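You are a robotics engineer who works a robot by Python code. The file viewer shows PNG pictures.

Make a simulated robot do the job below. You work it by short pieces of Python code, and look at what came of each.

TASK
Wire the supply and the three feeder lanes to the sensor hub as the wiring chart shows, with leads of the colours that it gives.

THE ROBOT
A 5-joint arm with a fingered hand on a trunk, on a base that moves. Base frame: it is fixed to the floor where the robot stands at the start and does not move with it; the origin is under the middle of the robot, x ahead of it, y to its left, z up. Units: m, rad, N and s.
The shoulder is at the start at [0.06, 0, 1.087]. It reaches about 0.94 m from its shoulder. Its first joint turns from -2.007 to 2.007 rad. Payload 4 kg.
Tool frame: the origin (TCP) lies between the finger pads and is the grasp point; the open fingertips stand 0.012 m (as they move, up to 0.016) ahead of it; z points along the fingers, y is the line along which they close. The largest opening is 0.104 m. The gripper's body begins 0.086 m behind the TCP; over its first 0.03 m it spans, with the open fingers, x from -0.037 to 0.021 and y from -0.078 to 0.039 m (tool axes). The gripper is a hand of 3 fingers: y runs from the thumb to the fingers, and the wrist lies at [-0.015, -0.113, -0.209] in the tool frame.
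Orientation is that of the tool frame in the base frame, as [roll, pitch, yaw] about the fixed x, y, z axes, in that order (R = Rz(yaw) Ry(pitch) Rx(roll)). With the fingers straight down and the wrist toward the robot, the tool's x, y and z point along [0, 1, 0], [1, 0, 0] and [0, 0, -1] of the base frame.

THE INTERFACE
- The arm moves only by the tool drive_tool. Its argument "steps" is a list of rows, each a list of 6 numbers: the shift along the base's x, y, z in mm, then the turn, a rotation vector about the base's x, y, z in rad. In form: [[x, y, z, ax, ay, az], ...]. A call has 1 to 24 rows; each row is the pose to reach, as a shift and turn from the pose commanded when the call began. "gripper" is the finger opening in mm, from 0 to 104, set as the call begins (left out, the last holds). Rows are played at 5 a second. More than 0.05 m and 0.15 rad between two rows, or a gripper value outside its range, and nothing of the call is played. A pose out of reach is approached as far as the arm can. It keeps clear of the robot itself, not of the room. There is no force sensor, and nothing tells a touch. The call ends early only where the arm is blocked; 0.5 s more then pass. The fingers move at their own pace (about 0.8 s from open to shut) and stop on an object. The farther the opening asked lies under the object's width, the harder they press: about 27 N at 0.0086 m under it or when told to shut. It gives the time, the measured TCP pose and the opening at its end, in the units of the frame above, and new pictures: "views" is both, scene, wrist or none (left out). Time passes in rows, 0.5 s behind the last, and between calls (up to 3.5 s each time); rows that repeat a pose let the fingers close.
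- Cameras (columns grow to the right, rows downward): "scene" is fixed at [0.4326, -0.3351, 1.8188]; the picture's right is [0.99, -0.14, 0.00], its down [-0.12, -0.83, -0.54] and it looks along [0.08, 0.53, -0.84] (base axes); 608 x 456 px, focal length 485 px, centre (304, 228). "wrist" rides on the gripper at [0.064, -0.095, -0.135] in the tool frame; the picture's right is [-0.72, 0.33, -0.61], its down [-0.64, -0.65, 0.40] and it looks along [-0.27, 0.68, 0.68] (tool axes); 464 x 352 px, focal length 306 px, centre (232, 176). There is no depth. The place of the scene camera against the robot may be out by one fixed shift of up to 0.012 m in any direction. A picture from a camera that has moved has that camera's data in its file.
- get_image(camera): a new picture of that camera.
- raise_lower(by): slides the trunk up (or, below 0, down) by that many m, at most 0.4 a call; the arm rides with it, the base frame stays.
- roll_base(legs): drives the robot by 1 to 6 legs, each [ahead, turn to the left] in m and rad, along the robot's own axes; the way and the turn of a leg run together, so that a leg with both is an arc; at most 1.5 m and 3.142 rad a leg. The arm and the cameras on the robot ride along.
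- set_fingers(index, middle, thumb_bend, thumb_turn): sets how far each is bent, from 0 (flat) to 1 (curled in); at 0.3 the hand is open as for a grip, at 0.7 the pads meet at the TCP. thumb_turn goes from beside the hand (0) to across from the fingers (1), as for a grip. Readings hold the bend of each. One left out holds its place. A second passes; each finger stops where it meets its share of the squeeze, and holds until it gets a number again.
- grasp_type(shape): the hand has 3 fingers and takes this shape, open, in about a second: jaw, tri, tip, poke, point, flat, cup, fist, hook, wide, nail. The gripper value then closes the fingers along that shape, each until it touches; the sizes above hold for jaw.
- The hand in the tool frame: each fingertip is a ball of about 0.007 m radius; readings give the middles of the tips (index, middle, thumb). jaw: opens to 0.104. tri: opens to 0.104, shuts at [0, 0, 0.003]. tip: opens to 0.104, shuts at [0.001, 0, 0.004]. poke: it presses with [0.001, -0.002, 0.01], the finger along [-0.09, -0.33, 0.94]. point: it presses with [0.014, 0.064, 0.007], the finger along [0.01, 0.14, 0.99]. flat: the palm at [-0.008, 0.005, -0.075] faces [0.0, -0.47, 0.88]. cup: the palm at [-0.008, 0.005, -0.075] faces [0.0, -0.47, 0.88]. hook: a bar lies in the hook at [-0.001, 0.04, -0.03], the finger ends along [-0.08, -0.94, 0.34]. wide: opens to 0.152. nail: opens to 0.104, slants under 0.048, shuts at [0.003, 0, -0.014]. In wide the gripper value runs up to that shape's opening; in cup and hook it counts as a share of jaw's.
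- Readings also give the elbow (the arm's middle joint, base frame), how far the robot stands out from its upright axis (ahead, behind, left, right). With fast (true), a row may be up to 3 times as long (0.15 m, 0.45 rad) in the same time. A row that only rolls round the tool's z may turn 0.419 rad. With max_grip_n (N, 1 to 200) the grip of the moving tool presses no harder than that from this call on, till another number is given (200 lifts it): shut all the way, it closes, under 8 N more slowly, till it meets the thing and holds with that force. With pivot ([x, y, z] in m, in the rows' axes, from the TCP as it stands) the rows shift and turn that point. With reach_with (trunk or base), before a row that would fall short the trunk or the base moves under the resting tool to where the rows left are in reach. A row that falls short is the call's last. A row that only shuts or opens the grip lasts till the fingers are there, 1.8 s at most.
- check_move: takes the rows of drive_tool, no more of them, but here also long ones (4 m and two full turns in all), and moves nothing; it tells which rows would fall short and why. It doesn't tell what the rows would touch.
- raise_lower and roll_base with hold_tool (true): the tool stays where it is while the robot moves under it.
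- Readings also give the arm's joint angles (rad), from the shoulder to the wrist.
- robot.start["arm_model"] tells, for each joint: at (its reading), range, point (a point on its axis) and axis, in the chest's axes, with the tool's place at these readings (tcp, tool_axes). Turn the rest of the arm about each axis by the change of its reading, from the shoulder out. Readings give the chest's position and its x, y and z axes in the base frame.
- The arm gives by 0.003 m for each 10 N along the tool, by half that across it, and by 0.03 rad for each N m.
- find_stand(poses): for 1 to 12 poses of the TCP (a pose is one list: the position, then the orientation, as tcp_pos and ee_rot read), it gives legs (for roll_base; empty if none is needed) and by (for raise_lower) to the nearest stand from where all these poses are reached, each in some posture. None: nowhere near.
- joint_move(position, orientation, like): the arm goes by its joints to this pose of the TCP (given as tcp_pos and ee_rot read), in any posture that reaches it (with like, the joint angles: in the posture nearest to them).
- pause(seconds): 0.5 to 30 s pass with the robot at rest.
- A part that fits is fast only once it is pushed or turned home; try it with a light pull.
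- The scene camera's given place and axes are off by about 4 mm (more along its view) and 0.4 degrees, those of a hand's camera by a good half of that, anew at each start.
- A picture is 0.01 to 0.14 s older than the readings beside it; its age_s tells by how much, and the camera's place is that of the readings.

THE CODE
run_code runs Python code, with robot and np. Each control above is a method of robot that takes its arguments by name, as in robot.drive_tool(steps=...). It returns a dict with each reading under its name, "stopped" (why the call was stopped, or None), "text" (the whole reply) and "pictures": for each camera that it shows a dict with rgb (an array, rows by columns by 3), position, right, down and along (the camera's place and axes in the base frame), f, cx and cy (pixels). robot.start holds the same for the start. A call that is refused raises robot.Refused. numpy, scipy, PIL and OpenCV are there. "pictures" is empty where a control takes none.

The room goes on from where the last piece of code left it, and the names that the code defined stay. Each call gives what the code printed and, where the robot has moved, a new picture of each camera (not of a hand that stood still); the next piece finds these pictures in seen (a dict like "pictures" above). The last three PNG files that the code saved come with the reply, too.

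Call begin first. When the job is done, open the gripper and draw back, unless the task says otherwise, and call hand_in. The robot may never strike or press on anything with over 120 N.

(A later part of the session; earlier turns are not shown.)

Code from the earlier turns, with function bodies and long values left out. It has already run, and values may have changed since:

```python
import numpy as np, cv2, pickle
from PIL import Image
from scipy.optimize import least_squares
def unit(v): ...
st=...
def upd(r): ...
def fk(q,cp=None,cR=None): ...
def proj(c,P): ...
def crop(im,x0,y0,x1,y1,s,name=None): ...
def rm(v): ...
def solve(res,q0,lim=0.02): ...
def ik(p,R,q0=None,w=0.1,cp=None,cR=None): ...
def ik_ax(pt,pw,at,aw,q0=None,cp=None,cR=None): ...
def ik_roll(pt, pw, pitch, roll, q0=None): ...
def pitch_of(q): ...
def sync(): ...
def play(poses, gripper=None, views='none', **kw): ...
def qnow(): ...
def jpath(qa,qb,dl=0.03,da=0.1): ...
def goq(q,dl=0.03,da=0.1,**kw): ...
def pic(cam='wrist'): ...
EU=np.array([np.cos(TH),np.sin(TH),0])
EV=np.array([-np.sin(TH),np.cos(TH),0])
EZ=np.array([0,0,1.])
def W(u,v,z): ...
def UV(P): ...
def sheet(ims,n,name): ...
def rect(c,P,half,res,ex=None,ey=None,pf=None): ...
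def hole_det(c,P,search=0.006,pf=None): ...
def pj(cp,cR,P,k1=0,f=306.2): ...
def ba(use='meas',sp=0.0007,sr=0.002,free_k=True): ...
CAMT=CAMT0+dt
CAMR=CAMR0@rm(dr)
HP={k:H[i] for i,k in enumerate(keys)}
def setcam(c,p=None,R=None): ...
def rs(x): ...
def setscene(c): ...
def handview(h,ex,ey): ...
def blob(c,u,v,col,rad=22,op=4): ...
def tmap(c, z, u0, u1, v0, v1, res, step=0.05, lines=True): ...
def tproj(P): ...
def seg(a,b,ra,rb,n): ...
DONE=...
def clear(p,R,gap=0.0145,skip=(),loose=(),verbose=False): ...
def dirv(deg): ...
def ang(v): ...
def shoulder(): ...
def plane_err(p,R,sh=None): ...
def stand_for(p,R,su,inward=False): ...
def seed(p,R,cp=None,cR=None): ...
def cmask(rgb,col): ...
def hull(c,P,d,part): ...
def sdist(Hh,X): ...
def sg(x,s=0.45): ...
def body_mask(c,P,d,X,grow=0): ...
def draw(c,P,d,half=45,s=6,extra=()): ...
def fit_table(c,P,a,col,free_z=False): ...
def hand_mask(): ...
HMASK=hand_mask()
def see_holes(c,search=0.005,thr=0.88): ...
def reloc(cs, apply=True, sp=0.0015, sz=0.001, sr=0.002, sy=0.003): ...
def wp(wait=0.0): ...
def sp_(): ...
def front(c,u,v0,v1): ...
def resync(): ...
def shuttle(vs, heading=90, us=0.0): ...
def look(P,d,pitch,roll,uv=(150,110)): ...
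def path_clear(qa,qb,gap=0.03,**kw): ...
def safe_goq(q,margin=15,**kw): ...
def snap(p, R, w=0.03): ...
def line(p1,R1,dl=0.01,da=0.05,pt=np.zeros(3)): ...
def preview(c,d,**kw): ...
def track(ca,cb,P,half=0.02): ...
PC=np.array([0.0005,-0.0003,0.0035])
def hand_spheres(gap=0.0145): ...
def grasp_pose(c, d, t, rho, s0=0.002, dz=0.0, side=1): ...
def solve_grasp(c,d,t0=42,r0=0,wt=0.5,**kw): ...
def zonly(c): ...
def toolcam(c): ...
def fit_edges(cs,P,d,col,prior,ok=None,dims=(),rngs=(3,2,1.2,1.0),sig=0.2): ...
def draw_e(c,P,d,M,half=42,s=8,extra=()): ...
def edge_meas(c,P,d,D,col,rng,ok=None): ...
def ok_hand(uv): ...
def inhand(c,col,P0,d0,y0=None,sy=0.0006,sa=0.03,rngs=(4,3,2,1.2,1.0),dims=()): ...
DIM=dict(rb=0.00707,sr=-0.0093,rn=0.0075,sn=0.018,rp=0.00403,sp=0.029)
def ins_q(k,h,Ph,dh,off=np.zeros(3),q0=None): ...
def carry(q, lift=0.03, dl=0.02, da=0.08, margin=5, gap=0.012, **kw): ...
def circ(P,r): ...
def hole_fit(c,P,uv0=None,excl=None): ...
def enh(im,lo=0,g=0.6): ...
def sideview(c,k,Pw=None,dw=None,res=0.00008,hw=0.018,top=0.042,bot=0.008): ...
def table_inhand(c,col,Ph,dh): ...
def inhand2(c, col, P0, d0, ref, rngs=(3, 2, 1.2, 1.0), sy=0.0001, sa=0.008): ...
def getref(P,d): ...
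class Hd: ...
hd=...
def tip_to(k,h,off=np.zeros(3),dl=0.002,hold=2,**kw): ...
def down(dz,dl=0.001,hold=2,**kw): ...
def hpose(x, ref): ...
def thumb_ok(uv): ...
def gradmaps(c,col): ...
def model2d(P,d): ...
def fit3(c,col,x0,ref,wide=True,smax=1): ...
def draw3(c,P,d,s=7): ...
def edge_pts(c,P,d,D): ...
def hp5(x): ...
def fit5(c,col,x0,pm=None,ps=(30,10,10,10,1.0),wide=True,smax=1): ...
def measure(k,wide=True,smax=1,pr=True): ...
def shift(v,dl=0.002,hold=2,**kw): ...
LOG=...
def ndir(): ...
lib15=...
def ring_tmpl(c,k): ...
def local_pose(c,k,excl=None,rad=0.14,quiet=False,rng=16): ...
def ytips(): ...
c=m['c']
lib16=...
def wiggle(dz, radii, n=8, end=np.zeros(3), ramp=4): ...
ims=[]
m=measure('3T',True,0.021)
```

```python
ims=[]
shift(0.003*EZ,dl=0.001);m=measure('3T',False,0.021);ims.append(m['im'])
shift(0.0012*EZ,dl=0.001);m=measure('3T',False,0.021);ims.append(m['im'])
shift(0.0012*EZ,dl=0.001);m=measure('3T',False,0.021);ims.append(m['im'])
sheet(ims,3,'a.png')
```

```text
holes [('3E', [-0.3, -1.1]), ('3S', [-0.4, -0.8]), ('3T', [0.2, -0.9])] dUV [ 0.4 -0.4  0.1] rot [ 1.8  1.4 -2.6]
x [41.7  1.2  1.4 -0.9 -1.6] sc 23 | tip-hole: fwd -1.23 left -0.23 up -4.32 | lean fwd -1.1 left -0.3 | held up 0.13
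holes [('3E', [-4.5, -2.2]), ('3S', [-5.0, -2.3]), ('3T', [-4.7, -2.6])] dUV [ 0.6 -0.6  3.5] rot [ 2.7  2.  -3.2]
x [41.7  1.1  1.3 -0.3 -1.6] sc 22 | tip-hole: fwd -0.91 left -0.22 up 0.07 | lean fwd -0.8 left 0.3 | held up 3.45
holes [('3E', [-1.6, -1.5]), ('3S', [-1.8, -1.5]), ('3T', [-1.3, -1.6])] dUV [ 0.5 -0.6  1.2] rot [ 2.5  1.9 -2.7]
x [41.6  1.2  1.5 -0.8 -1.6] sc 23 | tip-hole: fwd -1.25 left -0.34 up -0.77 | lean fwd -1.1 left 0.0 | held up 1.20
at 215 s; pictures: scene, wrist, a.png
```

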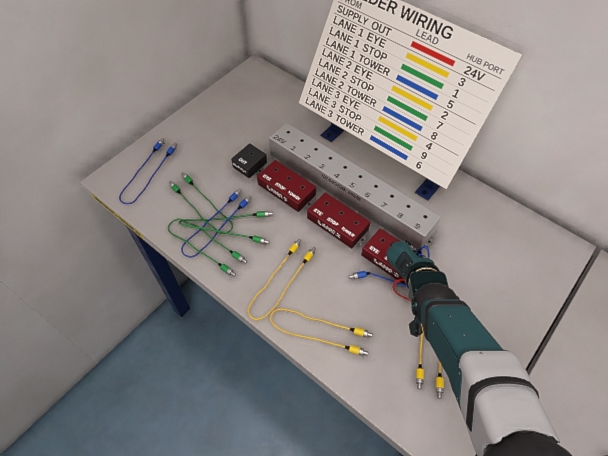

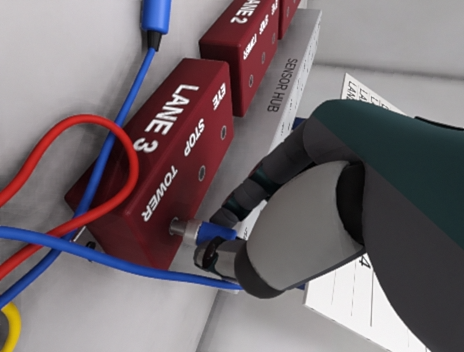

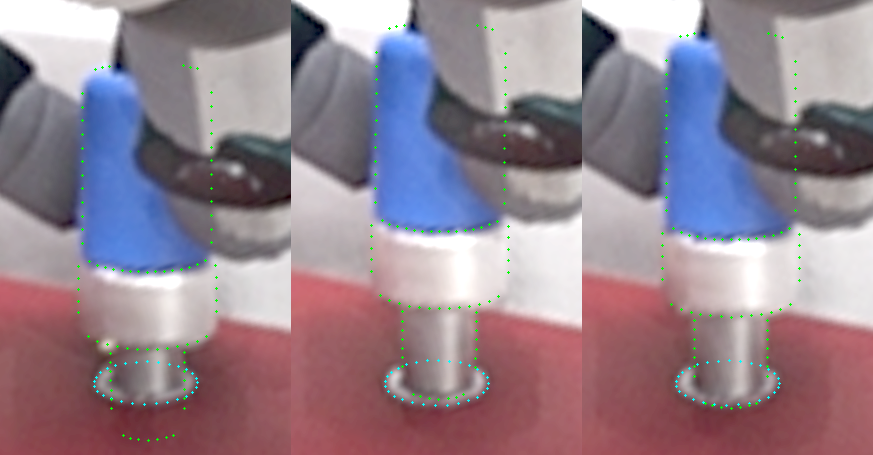

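```python
def hpose_only(k):
    c=wp();tc=toolcam(c);x=local_pose(c,k,[hull(tc,hd.P,hd.d,'pin'),hull(tc,hd.P,hd.d,'nut')],quiet=True)
    print('t %.1f cmd z %.1f  dev'%(st.r['time_s'],st.Cp[2]*1000),np.round(UV(x[:3])*1000,1),'read',np.round(UV(st.err[:3]),1),'chest %.4f'%st.cp[2],np.round(st.q,3),'age',c['age_s']);return c
for m in LOG[-9:]: print(np.round(m['c']['Cp'][2]*1000,1),np.round((m['c']['p']-m['c']['Cp'])*1000,1),np.round((m['c']['Tp']-m['c']['Cp'])*1000,1),m['c']['q'])
upd(robot.pause(seconds=1));hpose_only('3T')
for dz in (1.2,1.2,1.2,1.2):
    shift(dz*1e-3*EZ,dl=0.001);hpose_only('3T')
upd(robot.pause(seconds=1));c=hpose_only('3T');print(st.r['text'])
```

```text
923.0 [1.7 1.7 0.5] [0.9 0.3 0.8] [ 0.874  1.452  0.871 -0.185 -1.066]
921.0 [-0.1  1.4 -1.1] [0.7 0.3 2.5] [ 0.873  1.457  0.864 -0.185 -1.066]
919.0 [-0.4  1.2  0.6] [0.5 0.1 4.2] [ 0.873  1.457  0.866 -0.19  -1.066]
917.0 [-0.7  1.8  3.4] [0.3 0.2 5.3] [ 0.873  1.461  0.86  -0.19  -1.066]
922.5 [-1.   1.2 -1.1] [ 0.4 -0.1  0.6] [ 0.873  1.45   0.876 -0.19  -1.066]
919.5 [-0.3  1.3  1.4] [0.6 0.  2.8] [ 0.873  1.457  0.866 -0.188 -1.066]
922.5 [-0.3  1.2 -1.1] [ 0.5 -0.   0.1] [ 0.873  1.454  0.869 -0.185 -1.066]
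923.7 [-0.6  0.5  2.6] [ 0.8 -0.   3.5] [ 0.873  1.442  0.883 -0.19  -1.066]
924.9 [ 1.   1.4 -0.4] [ 0.7 -0.1  1.2] [ 0.874  1.445  0.876 -0.185 -1.066]
t 215.6 cmd z 924.9  dev [ 0.5 -0.6  1.2] read [ 1.7  0.4 -0.4] chest 1.2858 [ 0.873  1.445  0.878 -0.187 -1.066] age 0.023
t 216.5 cmd z 926.1  dev [ 0.6 -0.5  0.3] read [ 1.7  0.4 -1.3] chest 1.2857 [ 0.874  1.443  0.88  -0.185 -1.066] age 0.023
t 217.4 cmd z 927.3  dev [ 0.5 -0.8 -0.1] read [1.3 0.  0.1] chest 1.2858 [ 0.874  1.438  0.887 -0.188 -1.066] age 0.018
t 218.7 cmd z 928.5  dev [ 0.5 -0.9  0.2] read [ 1.3 -1.  -1.9] chest 1.2858 [ 0.874  1.435  0.89  -0.188 -1.066] age 0.021
t 219.6 cmd z 929.7  dev [ 0.1 -0.1  0.7] read [ 0.3  0.6 -0.5] chest 1.2858 [ 0.873  1.431  0.894 -0.187 -1.066] age 0.02
t 220.6 cmd z 929.7  dev [ 0.1 -0.2  0.6] read [ 0.3  0.6 -0.5] chest 1.2858 [ 0.873  1.431  0.894 -0.187 -1.066] age 0.019
time_s: 220.6
tcp_pos: [0.7385, 0.1283, 0.9291]
ee_rot: [3.135, 0.83, -2.502]
finger_gap: 0.0059
shape: tip
bend: [0.68, 1.0, 0.65, 1.0]
fingertips: [[0.0006, 0.0085, 0.0039], [-0.0099, -0.0021, -0.0589], [-0.0005, -0.0129, 0.0017]]
joint angles: [0.873, 1.431, 0.0, 0.894, 0.0, -0.187, -1.066]
elbow: [0.6557, -0.3308, 1.2961]
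trunk travel left (down, up): [-0.799, 0.191]
robot x, y, heading: [0.6497, -0.7152, 2.313]
stands out: [0.61, 0.286, 0.326, 0.65]
chest position: [0.6518, -0.7118, 1.2858]
chest axes: [[-0.6773, 0.7357, -0.0001], [-0.7357, -0.6773, 0.0001], [0.0, 0.0001, 1.0]]
at 221 s; pictures: scene, wrist
```

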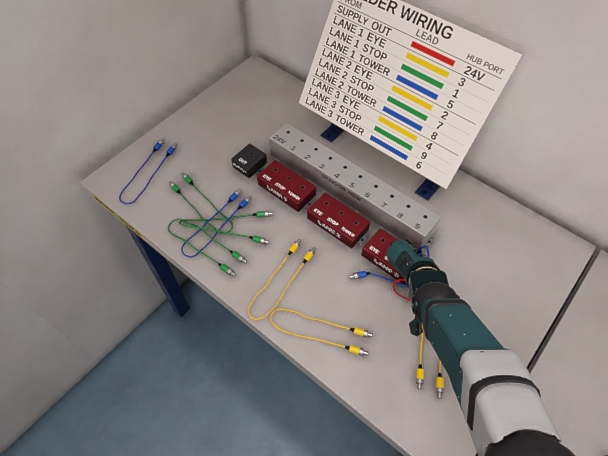

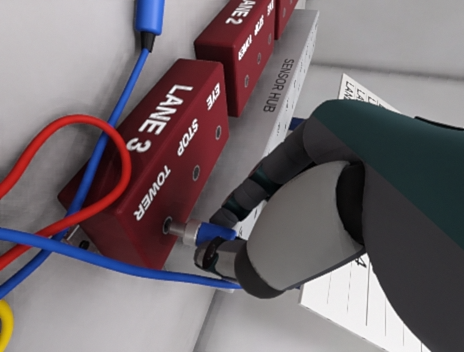

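```python
ims=[]
shift(-0.007*EZ,dl=0.001);m=measure('3T',False,0.021,pr=False);ims.append(m['im'])
for i in range(4):
    shift(-0.003*EZ,dl=0.001);m=measure('3T',True,0.018,pr=False);ims.append(m['im']);print(st.gap,st.tips.ravel(),np.round(UV(st.err[:3]),1),m['c']['nh'])
    if hd.x[1]<-3 or hd.x[2]>6 or m['e'][2]<-0.0102: break
sheet(ims,5,'a.png')
```

```text
x [41.4  1.2  1.7 -2.4 -1.7] sc 22 | tip-hole: fwd -1.83 left -0.22 up -1.64 | lean fwd -2.1 left -1.3 | held up 2.28
x [41.8  0.9  2.  -2.4 -1.7] sc 17 | tip-hole: fwd -1.50 left -0.28 up -3.21 | lean fwd -1.8 left -1.4 | held up 3.42
0.0059 [ 0.0006  0.0085  0.0039 -0.0099 -0.0021 -0.0589 -0.0009 -0.0135  0.0022] [1.5 0.5 1.5] 3
x [41.7  0.7  2.6 -2.1 -1.7] sc 17 | tip-hole: fwd -1.05 left -0.35 up -3.60 | lean fwd -1.6 left -1.1 | held up 5.49
0.0059 [ 0.0006  0.0085  0.0039 -0.0099 -0.0021 -0.0589 -0.0009 -0.0135  0.0022] [2.1 1.3 3.6] 2
x [41.7  0.7  3.1 -2.2 -1.7] sc 17 | tip-hole: fwd -1.13 left -0.23 up -3.62 | lean fwd -1.7 left -1.1 | held up 7.93
0.0059 [ 0.0006  0.0085  0.0039 -0.0099 -0.0021 -0.0589 -0.0027 -0.0129  0.002 ] [0.5 0.5 6.7] 2
x [41.8  0.5  3.8 -3.9 -1.6] sc 18 | tip-hole: fwd -1.18 left -0.32 up -3.55 | lean fwd -2.5 left -2.6 | held up 10.25
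0.0058 [ 0.0006  0.0085  0.0039 -0.0099 -0.0021 -0.0589 -0.0036 -0.0128  0.0029] [0.4 1.7 8.4] 2
at 227 s; pictures: scene, wrist, a.png
```

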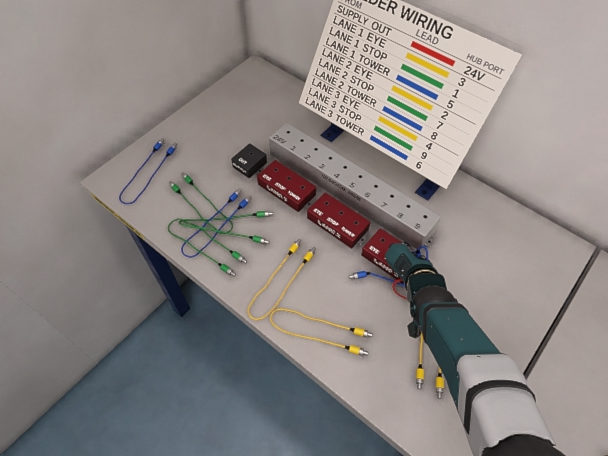

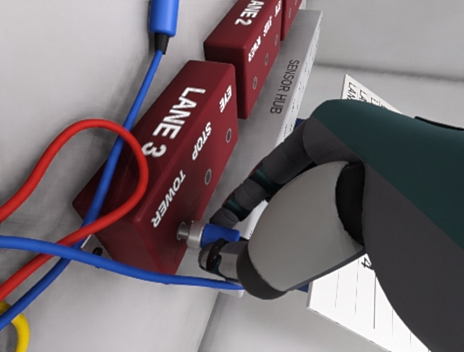

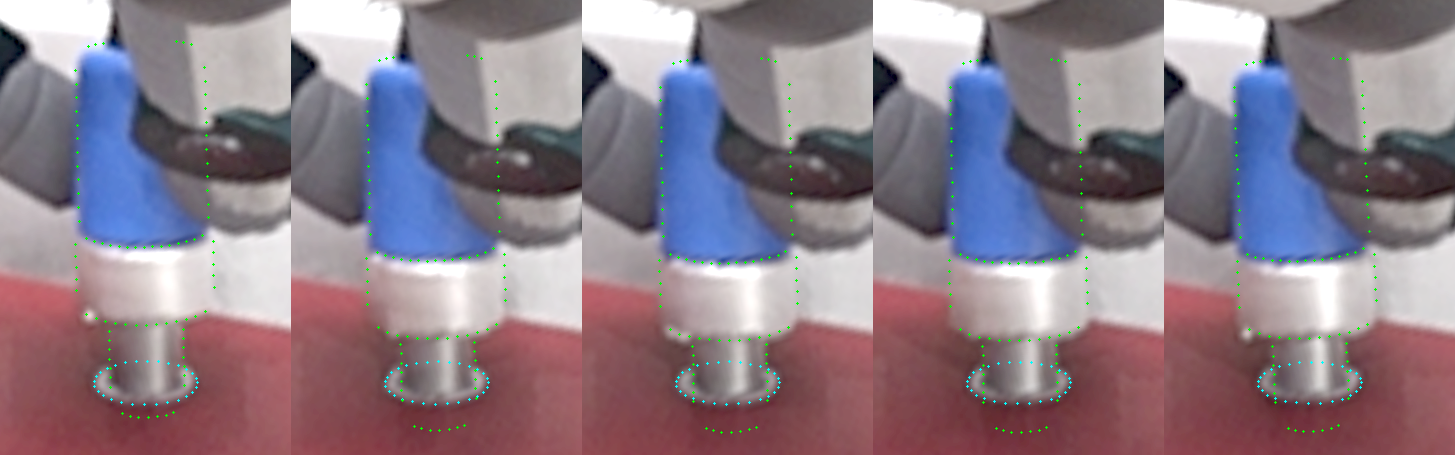

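```python
ims=[];hd.ps=[3,3,10,8,0.7]
for F in (18,12,8,5):
    play([(st.Cp,st.CR)]*4,gripper=0,max_grip_n=F);m=measure('3T',True,0.018,pr=False);ims.append(m['im']);print(F,st.gap,st.tips.ravel(),np.round(UV(st.err[:3]),1),m['c']['nh'])
    if hd.bias[2]<0.003: break
sheet(ims,4,'a.png')
```

```text
x [40.7  0.6  3.9 -3.8 -1.5] sc 16 | tip-hole: fwd -1.41 left -0.07 up -3.72 | lean fwd -3.4 left -1.9 | held up 9.97
18 0.005 [ 0.0007  0.009   0.0048 -0.0099 -0.0021 -0.0589 -0.0036 -0.0128  0.0029] [0.2 1.3 8.3] 2
x [40.   1.5  4.6 -5.1 -1.5] sc 16 | tip-hole: fwd -2.38 left -0.32 up -3.97 | lean fwd -4.6 left -2.5 | held up 8.91
12 0.0056 [ 0.0062  0.0096  0.0053 -0.0099 -0.0021 -0.0589 -0.0026 -0.0116  0.0026] [1.7 0.7 7.8] 2
x [40.3 -0.9  7.1 -1.2 -1.8] sc 12 | tip-hole: fwd -0.35 left 0.30 up -4.48 | lean fwd -2.4 left 0.4 | held up 6.15
8 0.0042 [ 0.0008  0.0083  0.0049 -0.0099 -0.0021 -0.0589 -0.0046 -0.0141  0.0025] [-1.1  1.4  5.8] 2
x [40.2 -0.1  7.5 -0.4 -1.9] sc 16 | tip-hole: fwd -0.82 left 0.64 up -4.35 | lean fwd -2.0 left 1.2 | held up 5.87
5 0.0034 [ 0.0008  0.0083  0.0049 -0.0086 -0.002  -0.058  -0.004  -0.0144  0.0029] [-0.6  1.1  5.5] 2
at 231 s; pictures: scene, wrist, a.png
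```

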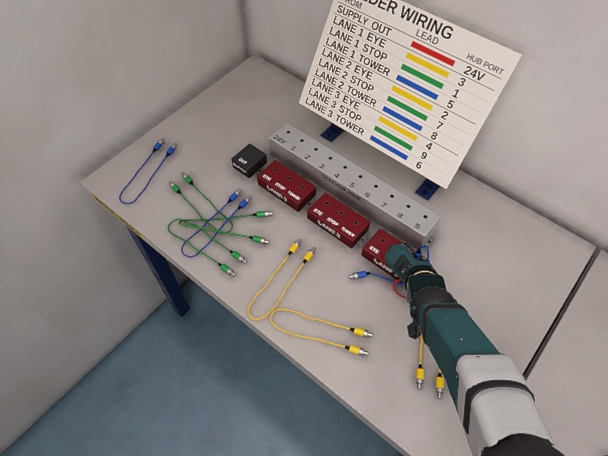

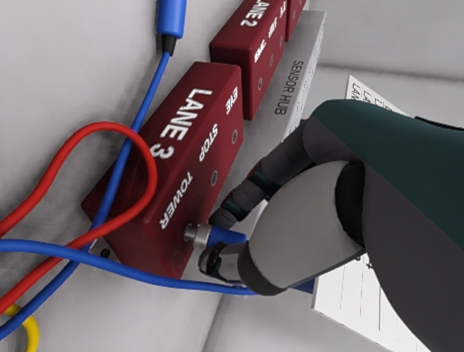

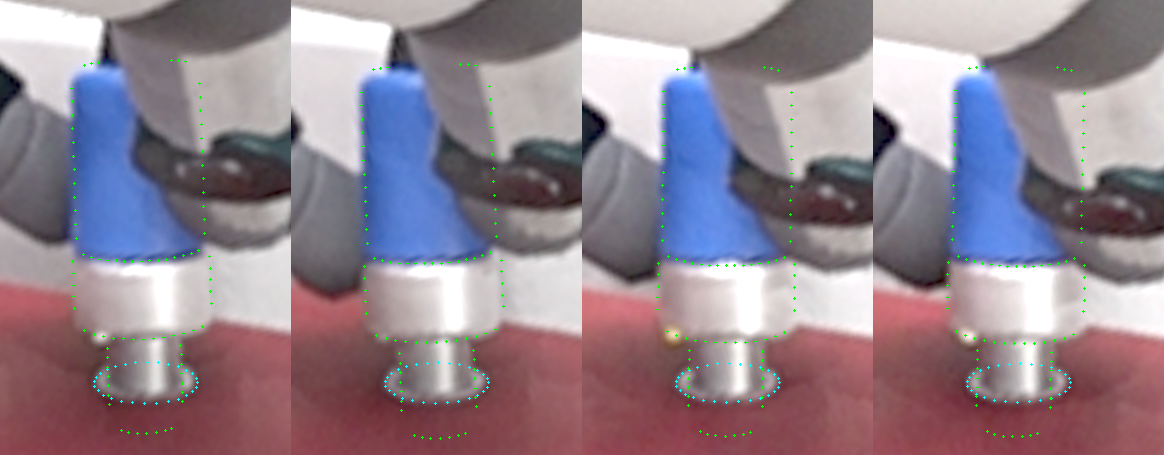

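```python
shift(0.005*EZ,dl=0.002)
play([(st.Cp,st.CR)]*4,gripper=24,max_grip_n=27)
c=hpose_only('3T');im1=sideview(c,'3T',res=0.00011,hw=0.016)
n=ndir();q,e=snap(st.Cp+0.03*n+0.01*EZ,st.CR);p,R=fk(q);play(line(p,R,dl=0.006))
c=hpose_only('3T');im2=sideview(c,'3T',res=0.00011,hw=0.016)
sheet([im1,im2],2,'a.png')
```

```text
t 233.9 cmd z 915.7  dev [ 0.  -0.8  0.9] read [ 0.3  0.3 -0.5] chest 1.2856 [ 0.873  1.47   0.857 -0.188 -1.066] age 0.041
t 235.5 cmd z 926.9  dev [0. 0. 0.] read [ 1.8  0.6 -0.3] chest 1.2856 [ 0.846  1.367  1.045 -0.279 -1.054] age 0.04
at 236 s; pictures: scene, wrist, a.png
```

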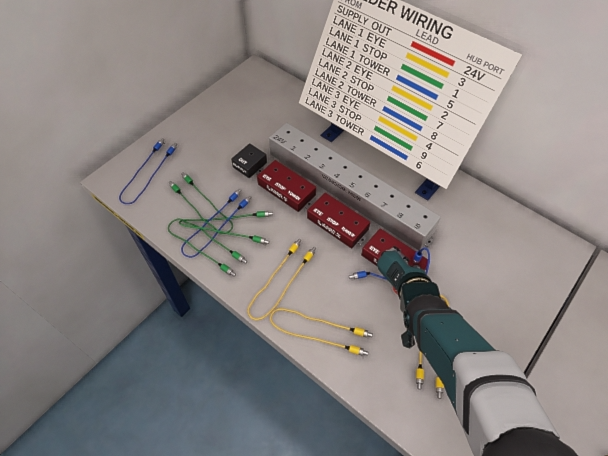

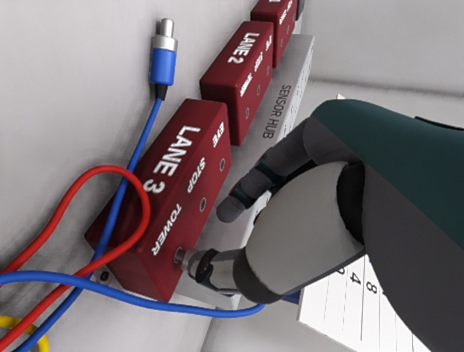

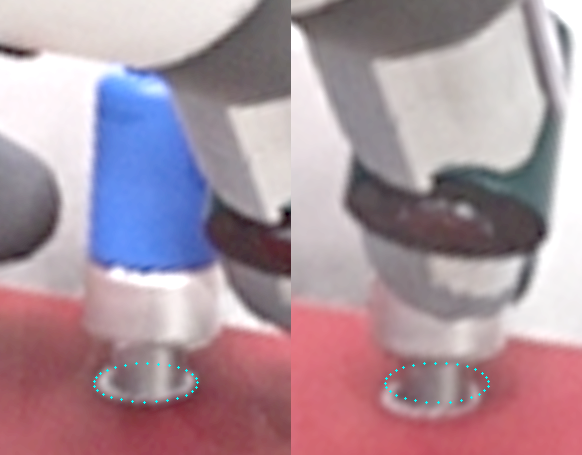

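```python
q,e=snap(st.Cp+0.02*n+0.06*EZ,st.CR);p,R=fk(q);play(line(p,R,dl=0.015))
q,e=ik_roll(np.zeros(3),W(0.5,-0.5,1.08),0.6,0.0);safe_goq(q)
shuttle(-0.52)
q,e=look(HP['3S'],0.26,0.3,0.0,uv=(110,150));print(q,e,UV(fk(q)[0]));safe_goq(q);c1=wp(0.5);reloc([c1])
s1=sp_()
q,e=look(HP['3S'],0.165,0.15,0.0,uv=(100,170));print(q,e,UV(fk(q)[0]),clear(*fk(q),0.024));
Image.fromarray(np.hstack([crop(c1['rgb'],40,70,240,230,4),crop(s1['rgb'],370,215,470,295,8)])).save('a.png')
```

```text
shoulder [ 0.0009 -0.5178  1.2859] heading 90.5
[1.4827 0.988  1.3382 0.5154 0.    ] 5.028975060404019e-14 [ 0.6201 -0.4425  0.9904]
reloc holes [['H8', 'H9', '3E', '3S']] shift UV [-1.2309 -0.082   0.3118] rot [-0.1344  0.1756 -5.4537] cost 3.5
[1.4701 1.4194 0.7302 0.8421 0.    ] 7.058041930650192e-12 [ 0.6544 -0.4296  0.8995] [(3.2, 'tips', 'L3'), (16.3, 'fing', 'L3'), (17.4, 'fing', 'HUB'), (19.9, 'tips', 'table'), (22.3, 'thumb', 'L3')]
at 246 s; pictures: scene, wrist, a.png
```

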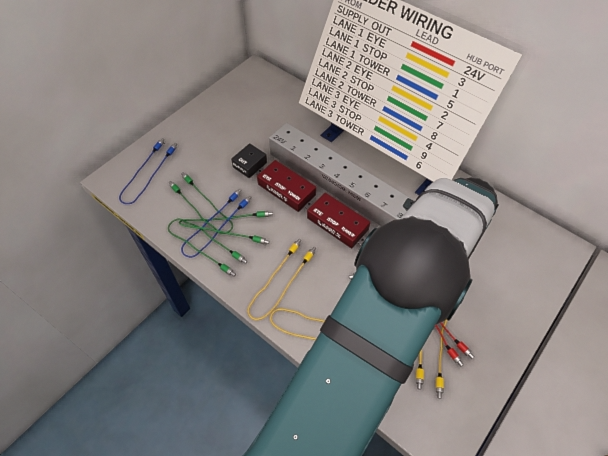

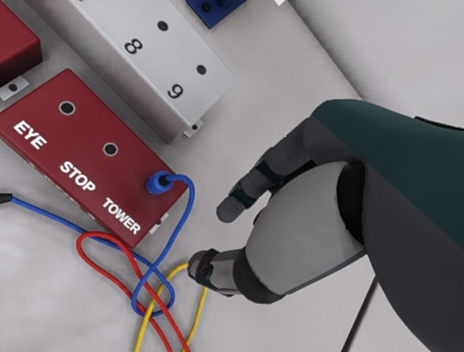

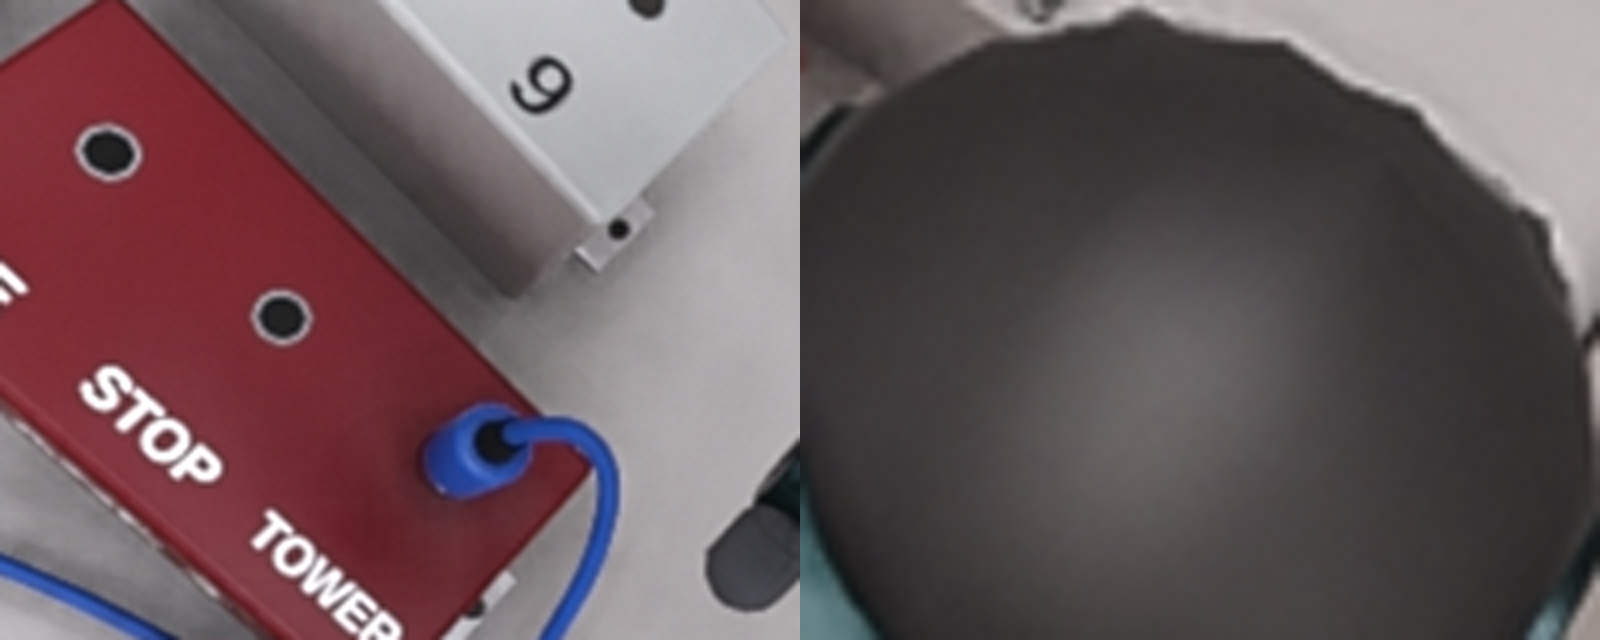

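```python
def fit_stand(cs,k,col,depth0=0.005):
    def pose(x):
        d=unit(-EZ-np.tan(np.radians(x[0]))*EU-np.tan(np.radians(x[1]))*EV)
        return HP[k]+(x[3]*EU+x[4]*EV)*1e-3-d*(DIM['sp']-x[2]*1e-3),d
    x=np.array([0,0,depth0*1000,0,0.])
    for it in range(3):
        dat=[]
        for c in cs:
            h,w=c['rgb'].shape[:2];G=np.stack(np.meshgrid(np.arange(w)+.5,np.arange(h)+.5),-1).reshape(-1,2)
            Pp,d=pose(x);kk=np.linalg.norm(G-proj(c,Pp),axis=1)<45;G=G[kk];M=cmask(c['rgb'],col).ravel()[kk]
            kk=(sdist(hull(c,Pp,d,'body'),G)<(5 if it==0 else 2.5));G=G[kk];M=M[kk];dat.append((c,G,np.clip(M/np.percentile(M,75),0,1)))
        def res(x):
            Pp,d=pose(x);return np.concatenate([body_mask(c,Pp,d,G,0.3)-M for c,G,M in dat]+[x[3:]*1.5,[(x[2]-depth0*1000)*0.1]])
        x=least_squares(res,x,loss='soft_l1',f_scale=0.2).x
    return x,pose(x)
q,e=look(HP['3T']+0.02*EZ,0.24,0.9,-0.2,uv=(140,170));print(q,e,UV(fk(q)[0]));safe_goq(q);c3=wp(0.5);local_pose(c3,'3S');local_pose(c1,'3S')
x,(P_,d_)=fit_stand([c1,c3],'3T','b');print('top leans to +U, +V (deg), depth, dU,dV',x)
sheet([draw(c,P_,d_,45,6,extra=[circ(HP['3T'],0.0057)]) for c in (c1,c3)],2,'a.png')
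```

```text
[ 1.4961  0.8691  1.9589 -0.5864 -0.2   ] 1.9252920775984862e-10 [ 0.5878 -0.4596  0.9748]
holes [('3E', [1.7, 0.0]), ('3S', [1.4, 0.2])] dUV [-0.2  0.5 -0.6] rot [-0.6  0.1  1.8]
holes [('3E', [0.0, -0.1]), ('3S', [0.0, 0.1])] dUV [ 0.1  0.  -0.1] rot [-0.2 -0.3  0.2]
top leans to +U, +V (deg), depth, dU,dV [ 2.585  -0.6879  4.5848 -0.0002 -0.3237]
at 248 s; pictures: scene, wrist, a.png
```

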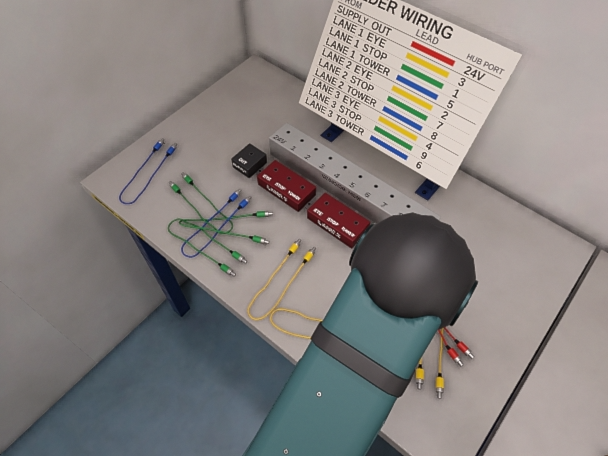

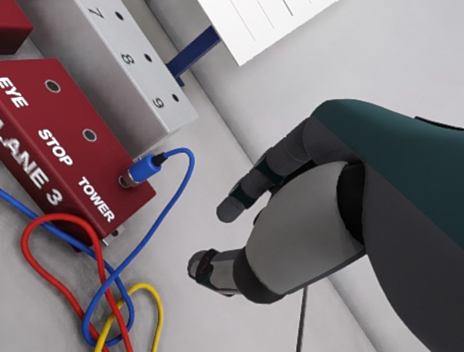

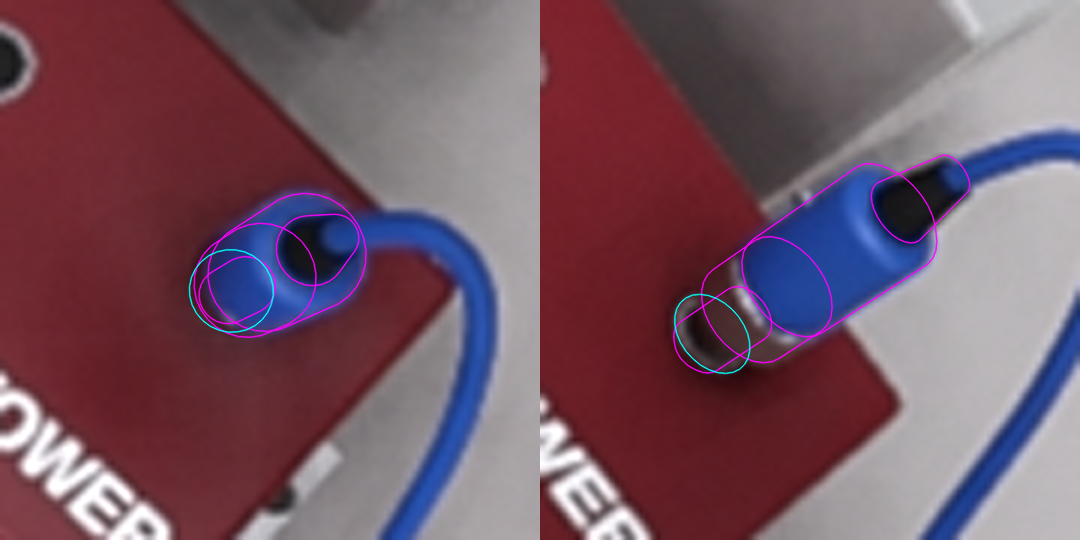

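```python
lib17 = r'''
def pose_for(Pw,dw,q0=None):
    w=st.cR.T@(Pw-shoulder())
    q0=np.array([-np.arctan2(w[1],w[0]),1.0,1.5,-0.4,-0.8]) if q0 is None else q0
    q,e=ik_ax(hd.P,Pw,hd.d,dw,q0);assert e<1e-4,(e,q);return q
def cone(k,dz,angs,n=8,ramp=4,end=(0,0)):
    # tilt the held plug round the socket's mouth while pressing down by dz
    p0,R0=st.Cp.copy(),st.CR.copy();dw=R0@hd.d;q=qnow();P=[];N=len(angs)*n
    pt=hd.P+hd.d*hd.smouth;X0=p0+R0@pt
    seq=[(np.radians(np.interp(i/n,np.arange(len(angs)+1),list(angs)+[0]))*min(1,(i+1)/2)*(np.cos(2*np.pi*i/n)*EU+np.sin(2*np.pi*i/n)*EV),dz*min(1,(i+1)/ramp)) for i in range(N)]
    for a,z in seq+[(np.radians(end[0])*EU+np.radians(end[1])*EV,dz)]*3:
        q,e=ik_ax(pt,X0-z*EZ,hd.d,unit(dw-a),q);P.append(fk(q))
    return play(P)
'''
open('lib17.py','w').write(lib17);exec(lib17)
hd.x=np.array([45,0.5,0,0,-0.6]);hd.P,hd.d=hp5(hd.x);hd.pm=list(hd.x);hd.ps=[1.5,3,5,8,0.6]
qg=pose_for(P_,d_);pg,Rg=fk(qg);n=unit(Rg@np.array([hd.d[2],0,-hd.d[0]]))
print(qg,clear(pg,Rg,0.024))
qa,e=snap(pg+0.035*n+0.04*EZ,Rg);safe_goq(qa)
qb,e=snap(pg+0.025*n,Rg);play(line(*fk(qb),dl=0.01));play(line(pg,Rg,dl=0.006)+[(pg,Rg)]*2)
c=hpose_only('3T');b=c['Tp']-c['Cp'];shift(-b)
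m=measure('3T',True,0.018);ims=[m['im']]
play([(st.Cp,st.CR)]*6,gripper=0,max_grip_n=27);print(st.gap,st.tips.ravel(),ytips());hd.pm[4]=ytips()
m=measure('3T',True,0.018);ims.append(m['im'])
sheet(ims,2,'a.png')
```

```text
[ 1.3676  1.0869  1.7057 -0.5801 -1.0036] [(16.8, 'tips', 'L3'), (24.0, 'fing', 'L3'), (29.2, 'thumb', 'L3'), (29.9, 'tips', 'HUB'), (32.1, 'fing', 'HUB')]
t 253.8 cmd z 924.0  dev [-0.7 -0.  -1. ] read [ 0.4  0.5 -1.4] chest 1.2858 [ 1.368  1.093  1.698 -0.574 -1.005] age 0.04
holes [('3E', [1.6, 0.5]), ('3S', [1.4, 0.6]), ('3T', [1.4, 0.2])] dUV [-0.4  0.1 -0.8] rot [-1.4 -1.   0.5]
x [45.1 -0.  -0.8  0.2 -0.6] sc 20 | tip-hole: fwd 0.62 left -0.37 up -5.22 | lean fwd -2.4 left 0.6 | held up -0.75
0.0073 [ 0.0009  0.0089  0.0043 -0.0074 -0.0041 -0.058   0.0005 -0.0122  0.0036] -1.2500000000000004
holes [('3E', [1.9, -0.0]), ('3S', [1.7, 0.1]), ('3T', [2.0, -0.1])] dUV [-0.3 -0.2 -1. ] rot [-0.7 -0.4 -0.1]
x [45.8  2.9  0.4 -1.  -0.8] sc 27 | tip-hole: fwd -1.77 left 0.05 up -4.24 | lean fwd -2.5 left -0.7 | held up -1.04
at 256 s; pictures: scene, wrist, a.png
```

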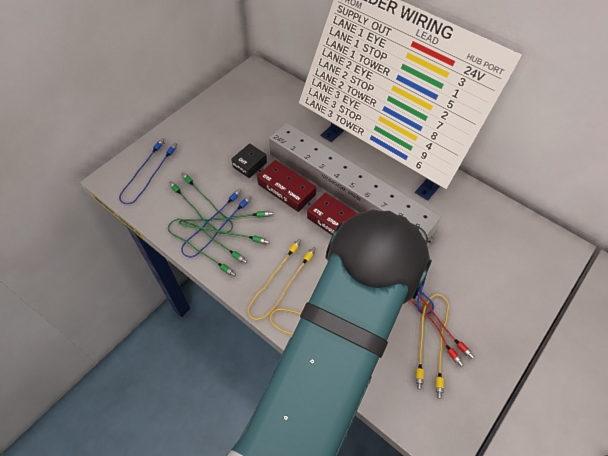

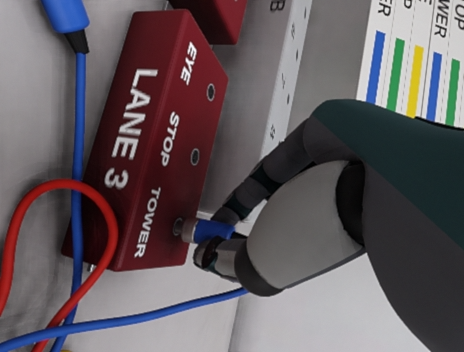

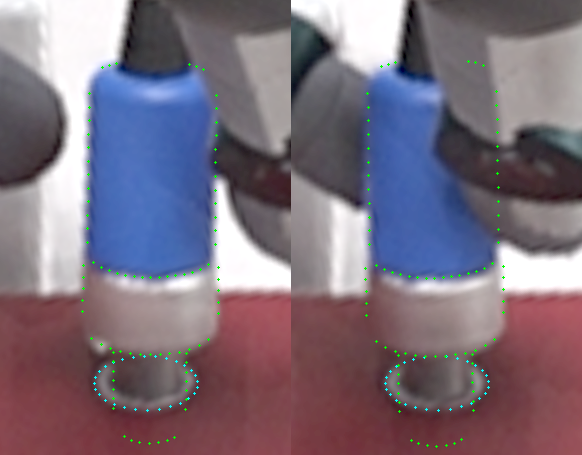

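```python
hd.x=np.array([45,1,0,0,0.0]);hd.P,hd.d=hp5(hd.x);hd.smouth=0.024;ims=[]
pt=hd.P+hd.d*hd.smouth;X0=st.Cp+st.CR@pt;q,e=ik_ax(pt,X0,hd.d,-EZ,qnow());play(line(*fk(q),da=0.015,pt=pt))
shift(-0.005*EZ,dl=0.001);m=measure('3T',True,0.018,pr=False);ims.append(m['im'])
if m['e'][2]>-0.0095:
    cone('3T',0.002,[3,2]);m=measure('3T',True,0.018,pr=False);ims.append(m['im'])
print(st.gap,st.tips.ravel());sheet(ims,2,'a.png')
```

```text
x [45.1  2.5  1.5 -2.4 -1. ] sc 23 | tip-hole: fwd -1.37 left -0.07 up -4.95 | lean fwd -1.2 left -2.1 | held up 2.10
x [45.4  2.6  1.3 -1.6 -1. ] sc 20 | tip-hole: fwd -1.05 left -0.22 up -6.43 | lean fwd -0.6 left -1.5 | held up 2.85
0.0069 [ 0.0009  0.0089  0.0043 -0.0084 -0.0011 -0.059   0.0001 -0.0133  0.0027]
at 263 s; pictures: scene, wrist, a.png
```

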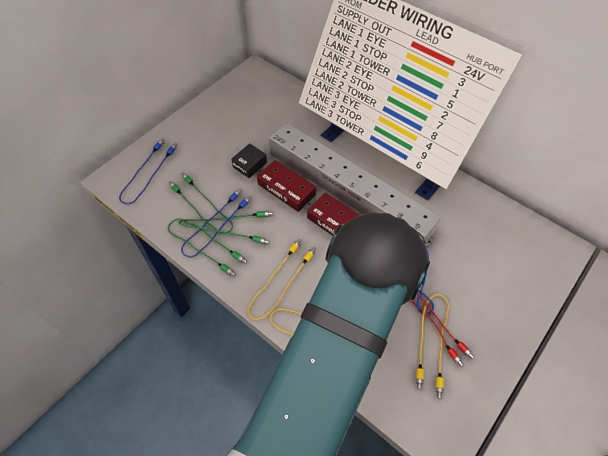

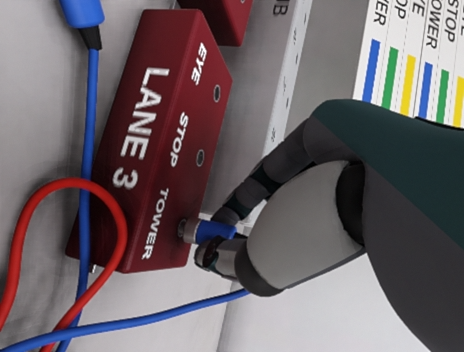

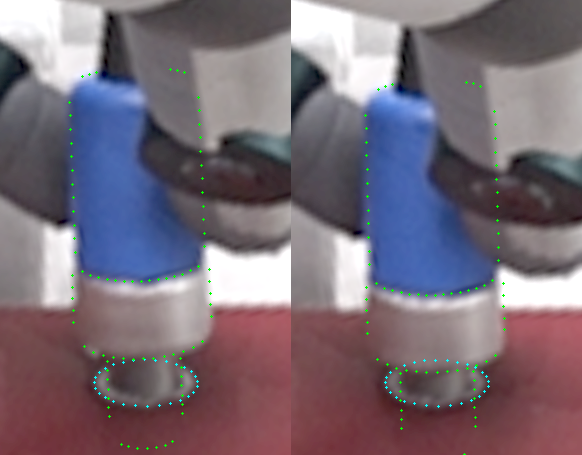

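```python
lib18 = r'''
def tilt_fix(m,gl=1.0,gf=0.0,extra=(0,0)):
    # turn the hand round the mouth so that the seen lean goes
    a=m['l']*(m['dw']@m['l']*gl+np.radians(extra[1]))+m['f']*(m['dw']@m['f']*gf+np.radians(extra[0]))
    hd.smouth=DIM['sp']+min(m['e'][2],0)
    pt=hd.P+hd.d*hd.smouth;X0=st.Cp+st.CR@pt;q,e=ik_ax(pt,X0,hd.d,unit(st.CR@hd.d-a),qnow());play(line(*fk(q),da=0.015,pt=pt))
'''
open('lib18.py','w').write(lib18);exec(lib18)
ims=[]
tilt_fix(m,1.3);m=measure('3T',False,0.018,pr=False);ims.append(m['im'])
for i in range(3):
    if m['e'][2]<-0.0102: break
    cone('3T',max(0.001,0.0045-hd.bias[2]),[2.5,1.5]);m=measure('3T',False,0.018,pr=False);ims.append(m['im']);tilt_fix(m,1.0)
print(st.gap,st.tips.ravel());sheet(ims,4,'a.png')
```

```text
x [44.8  2.6  1.1 -2.3 -1.1] sc 20 | tip-hole: fwd -1.70 left -0.27 up -6.59 | lean fwd -1.4 left -0.1 | held up 2.85
x [44.8  3.   0.9 -0.9 -1. ] sc 19 | tip-hole: fwd -1.42 left -0.06 up -9.21 | lean fwd -0.6 left 1.1 | held up 2.16
x [45.1  3.2  1.4 -1.6 -1. ] sc 19 | tip-hole: fwd -1.56 left -0.10 up -10.27 | lean fwd -0.7 left -0.6 | held up 2.91
0.007 [ 0.0009  0.0089  0.0043 -0.0084 -0.0011 -0.059   0.001  -0.0131  0.0032]
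at 273 s; pictures: scene, wrist, a.png
```

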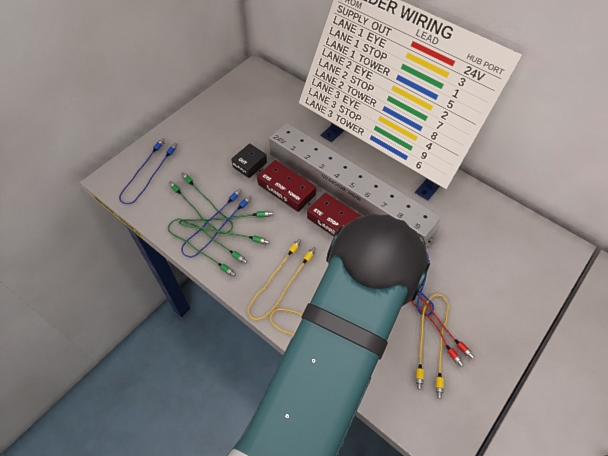

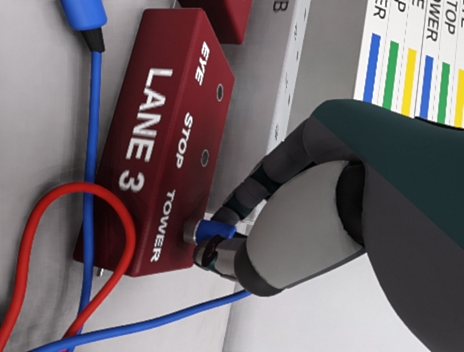

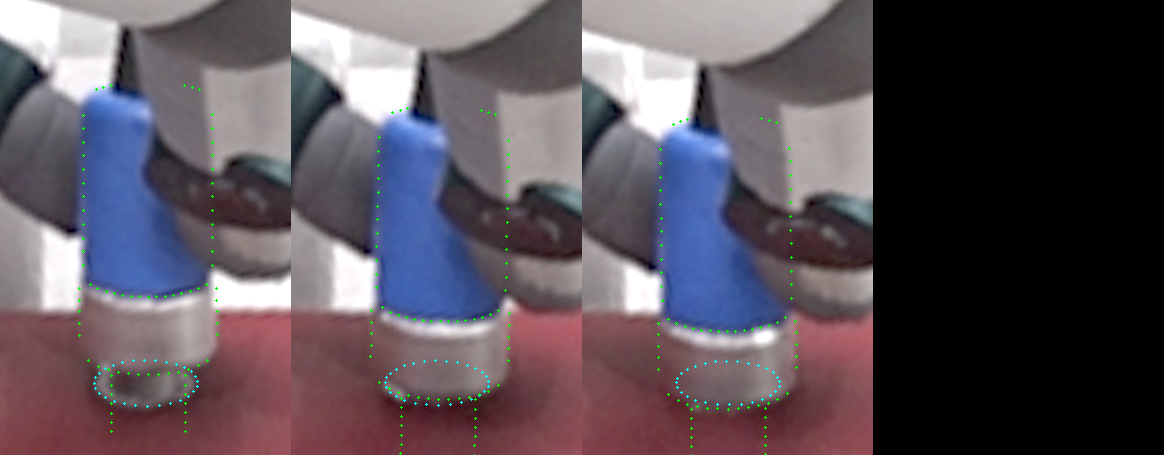

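```python
ims=[]
cone('3T',0.003,[1.5,1.0]);m=measure('3T',False,0.018,pr=False);ims.append(m['im'])
shift(-0.002*EZ);m=measure('3T',False,0.018,pr=False);ims.append(m['im'])
shift((hd.bias[2]+0.0008)*EZ);m=measure('3T',False,0.018,pr=False);ims.append(m['im'])
shift(0.0015*EZ,dl=0.001);m=measure('3T',False,0.018,pr=False);ims.append(m['im'])
sheet(ims,4,'a.png')
```

```text
x [45.1  3.1  2.  -2.4 -1. ] sc 19 | tip-hole: fwd -1.88 left -0.19 up -10.30 | lean fwd -1.2 left -0.7 | held up 5.26
x [44.7  3.3  2.2 -3.1 -1.1] sc 20 | tip-hole: fwd -2.58 left -0.39 up -10.38 | lean fwd -1.9 left -1.1 | held up 6.93
x [45.1  3.3  1.1 -2.3 -1. ] sc 18 | tip-hole: fwd -2.16 left -0.18 up -10.34 | lean fwd -1.1 left -0.7 | held up 0.38
x [44.9  3.3  0.9 -2.1 -1. ] sc 24 | tip-hole: fwd -2.10 left -0.01 up -10.36 | lean fwd -1.2 left -0.4 | held up -0.88
at 279 s; pictures: scene, wrist, a.png
```

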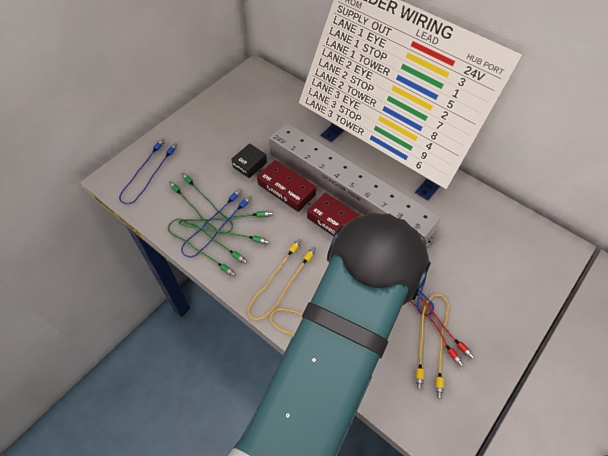

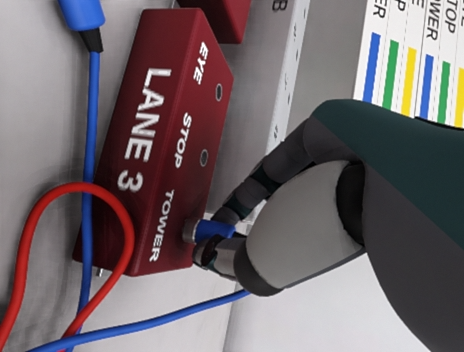

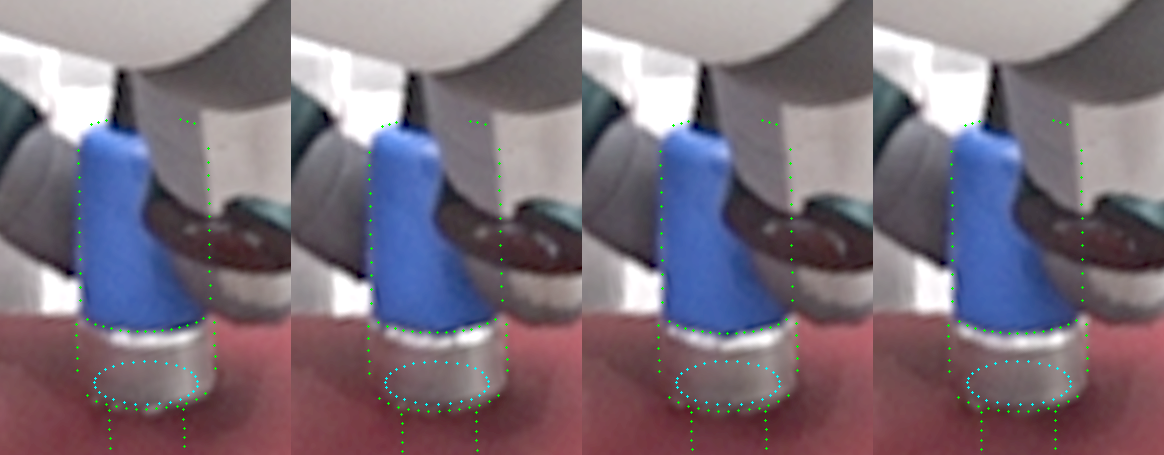

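```python
lib19 = r'''
def hpose_only(k,pr=True):
    c=wp();tc=toolcam(c);x=local_pose(c,k,[hull(tc,hd.P,hd.d,'pin'),hull(tc,hd.P,hd.d,'nut')],quiet=True)
    if pr: print('dev',np.round(UV(x[:3])*1000,1),'nh',c['nh'])
    return c
def ndir(): return unit(st.CR@np.array([hd.d[2],0,-hd.d[0]]))
def leave(k,gap=22,back=0.028,up=0.07):
    play([(st.Cp,st.CR)]*4,gripper=gap);c=hpose_only(k,False);im=sideview(c,k,res=0.00011,hw=0.016)
    n=unit(ndir()*[1,1,0]);R=st.CR.copy();p=st.Cp.copy()
    q,e=snap(p+back*n+0.012*EZ,R);play(line(*fk(q),dl=0.007))
    q,e=snap(p+(back+0.02)*n+up*EZ,R);play(line(*fk(q),dl=0.015))
    return im
'''
open('lib19.py','w').write(lib19);exec(lib19)
ims=[]
shift(0.002*EZ,dl=0.001);m=measure('3T',False,0.018,pr=False);ims.append(m['im'])
if m['e'][2]<-0.0098:
    shift(-0.007*EZ,dl=0.002);m=measure('3T',False,0.018,pr=False);shift(0.003*EZ)
    ims.append(leave('3T'));DONE['3T']='b'
    q,e=look(W(0.56,-0.40,0.88),0.36,0.45,0.0,uv=(140,150));safe_goq(q);c=wp(0.5)
sheet(ims,2,'a.png')
```

```text
x [45.   3.2  0.5 -2.  -1. ] sc 19 | tip-hole: fwd -2.00 left -0.09 up -10.39 | lean fwd -1.1 left -0.4 | held up -2.57
x [45.   3.2  1.7 -1.2 -1. ] sc 21 | tip-hole: fwd -1.71 left 0.12 up -10.30 | lean fwd -0.6 left 0.4 | held up 3.31
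at 291 s; pictures: scene, wrist, a.png
```

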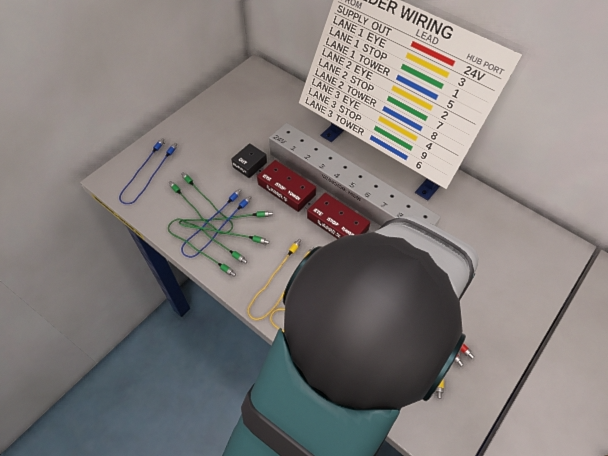

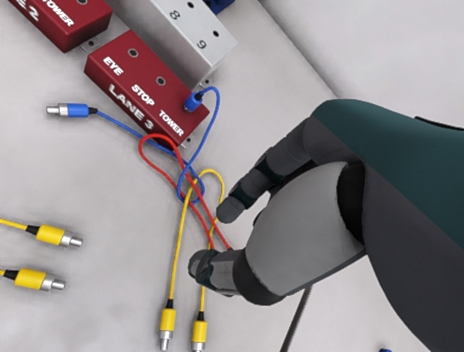

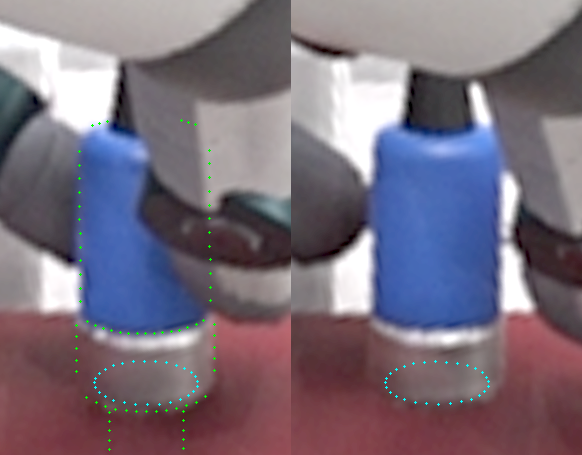

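```python
q,e=look(W(0.55,-0.46,0.88),0.25,0.25,0.0,uv=(120,150));print(UV(fk(q)[0]));safe_goq(q,gripper=26);c=wp(0.5);ck=c
crop(c['rgb'],20,40,220,260,4.5,'a.png')
```

```text
[ 0.5249 -0.5333  0.9641]
at 293 s; pictures: scene, wrist, a.png
```

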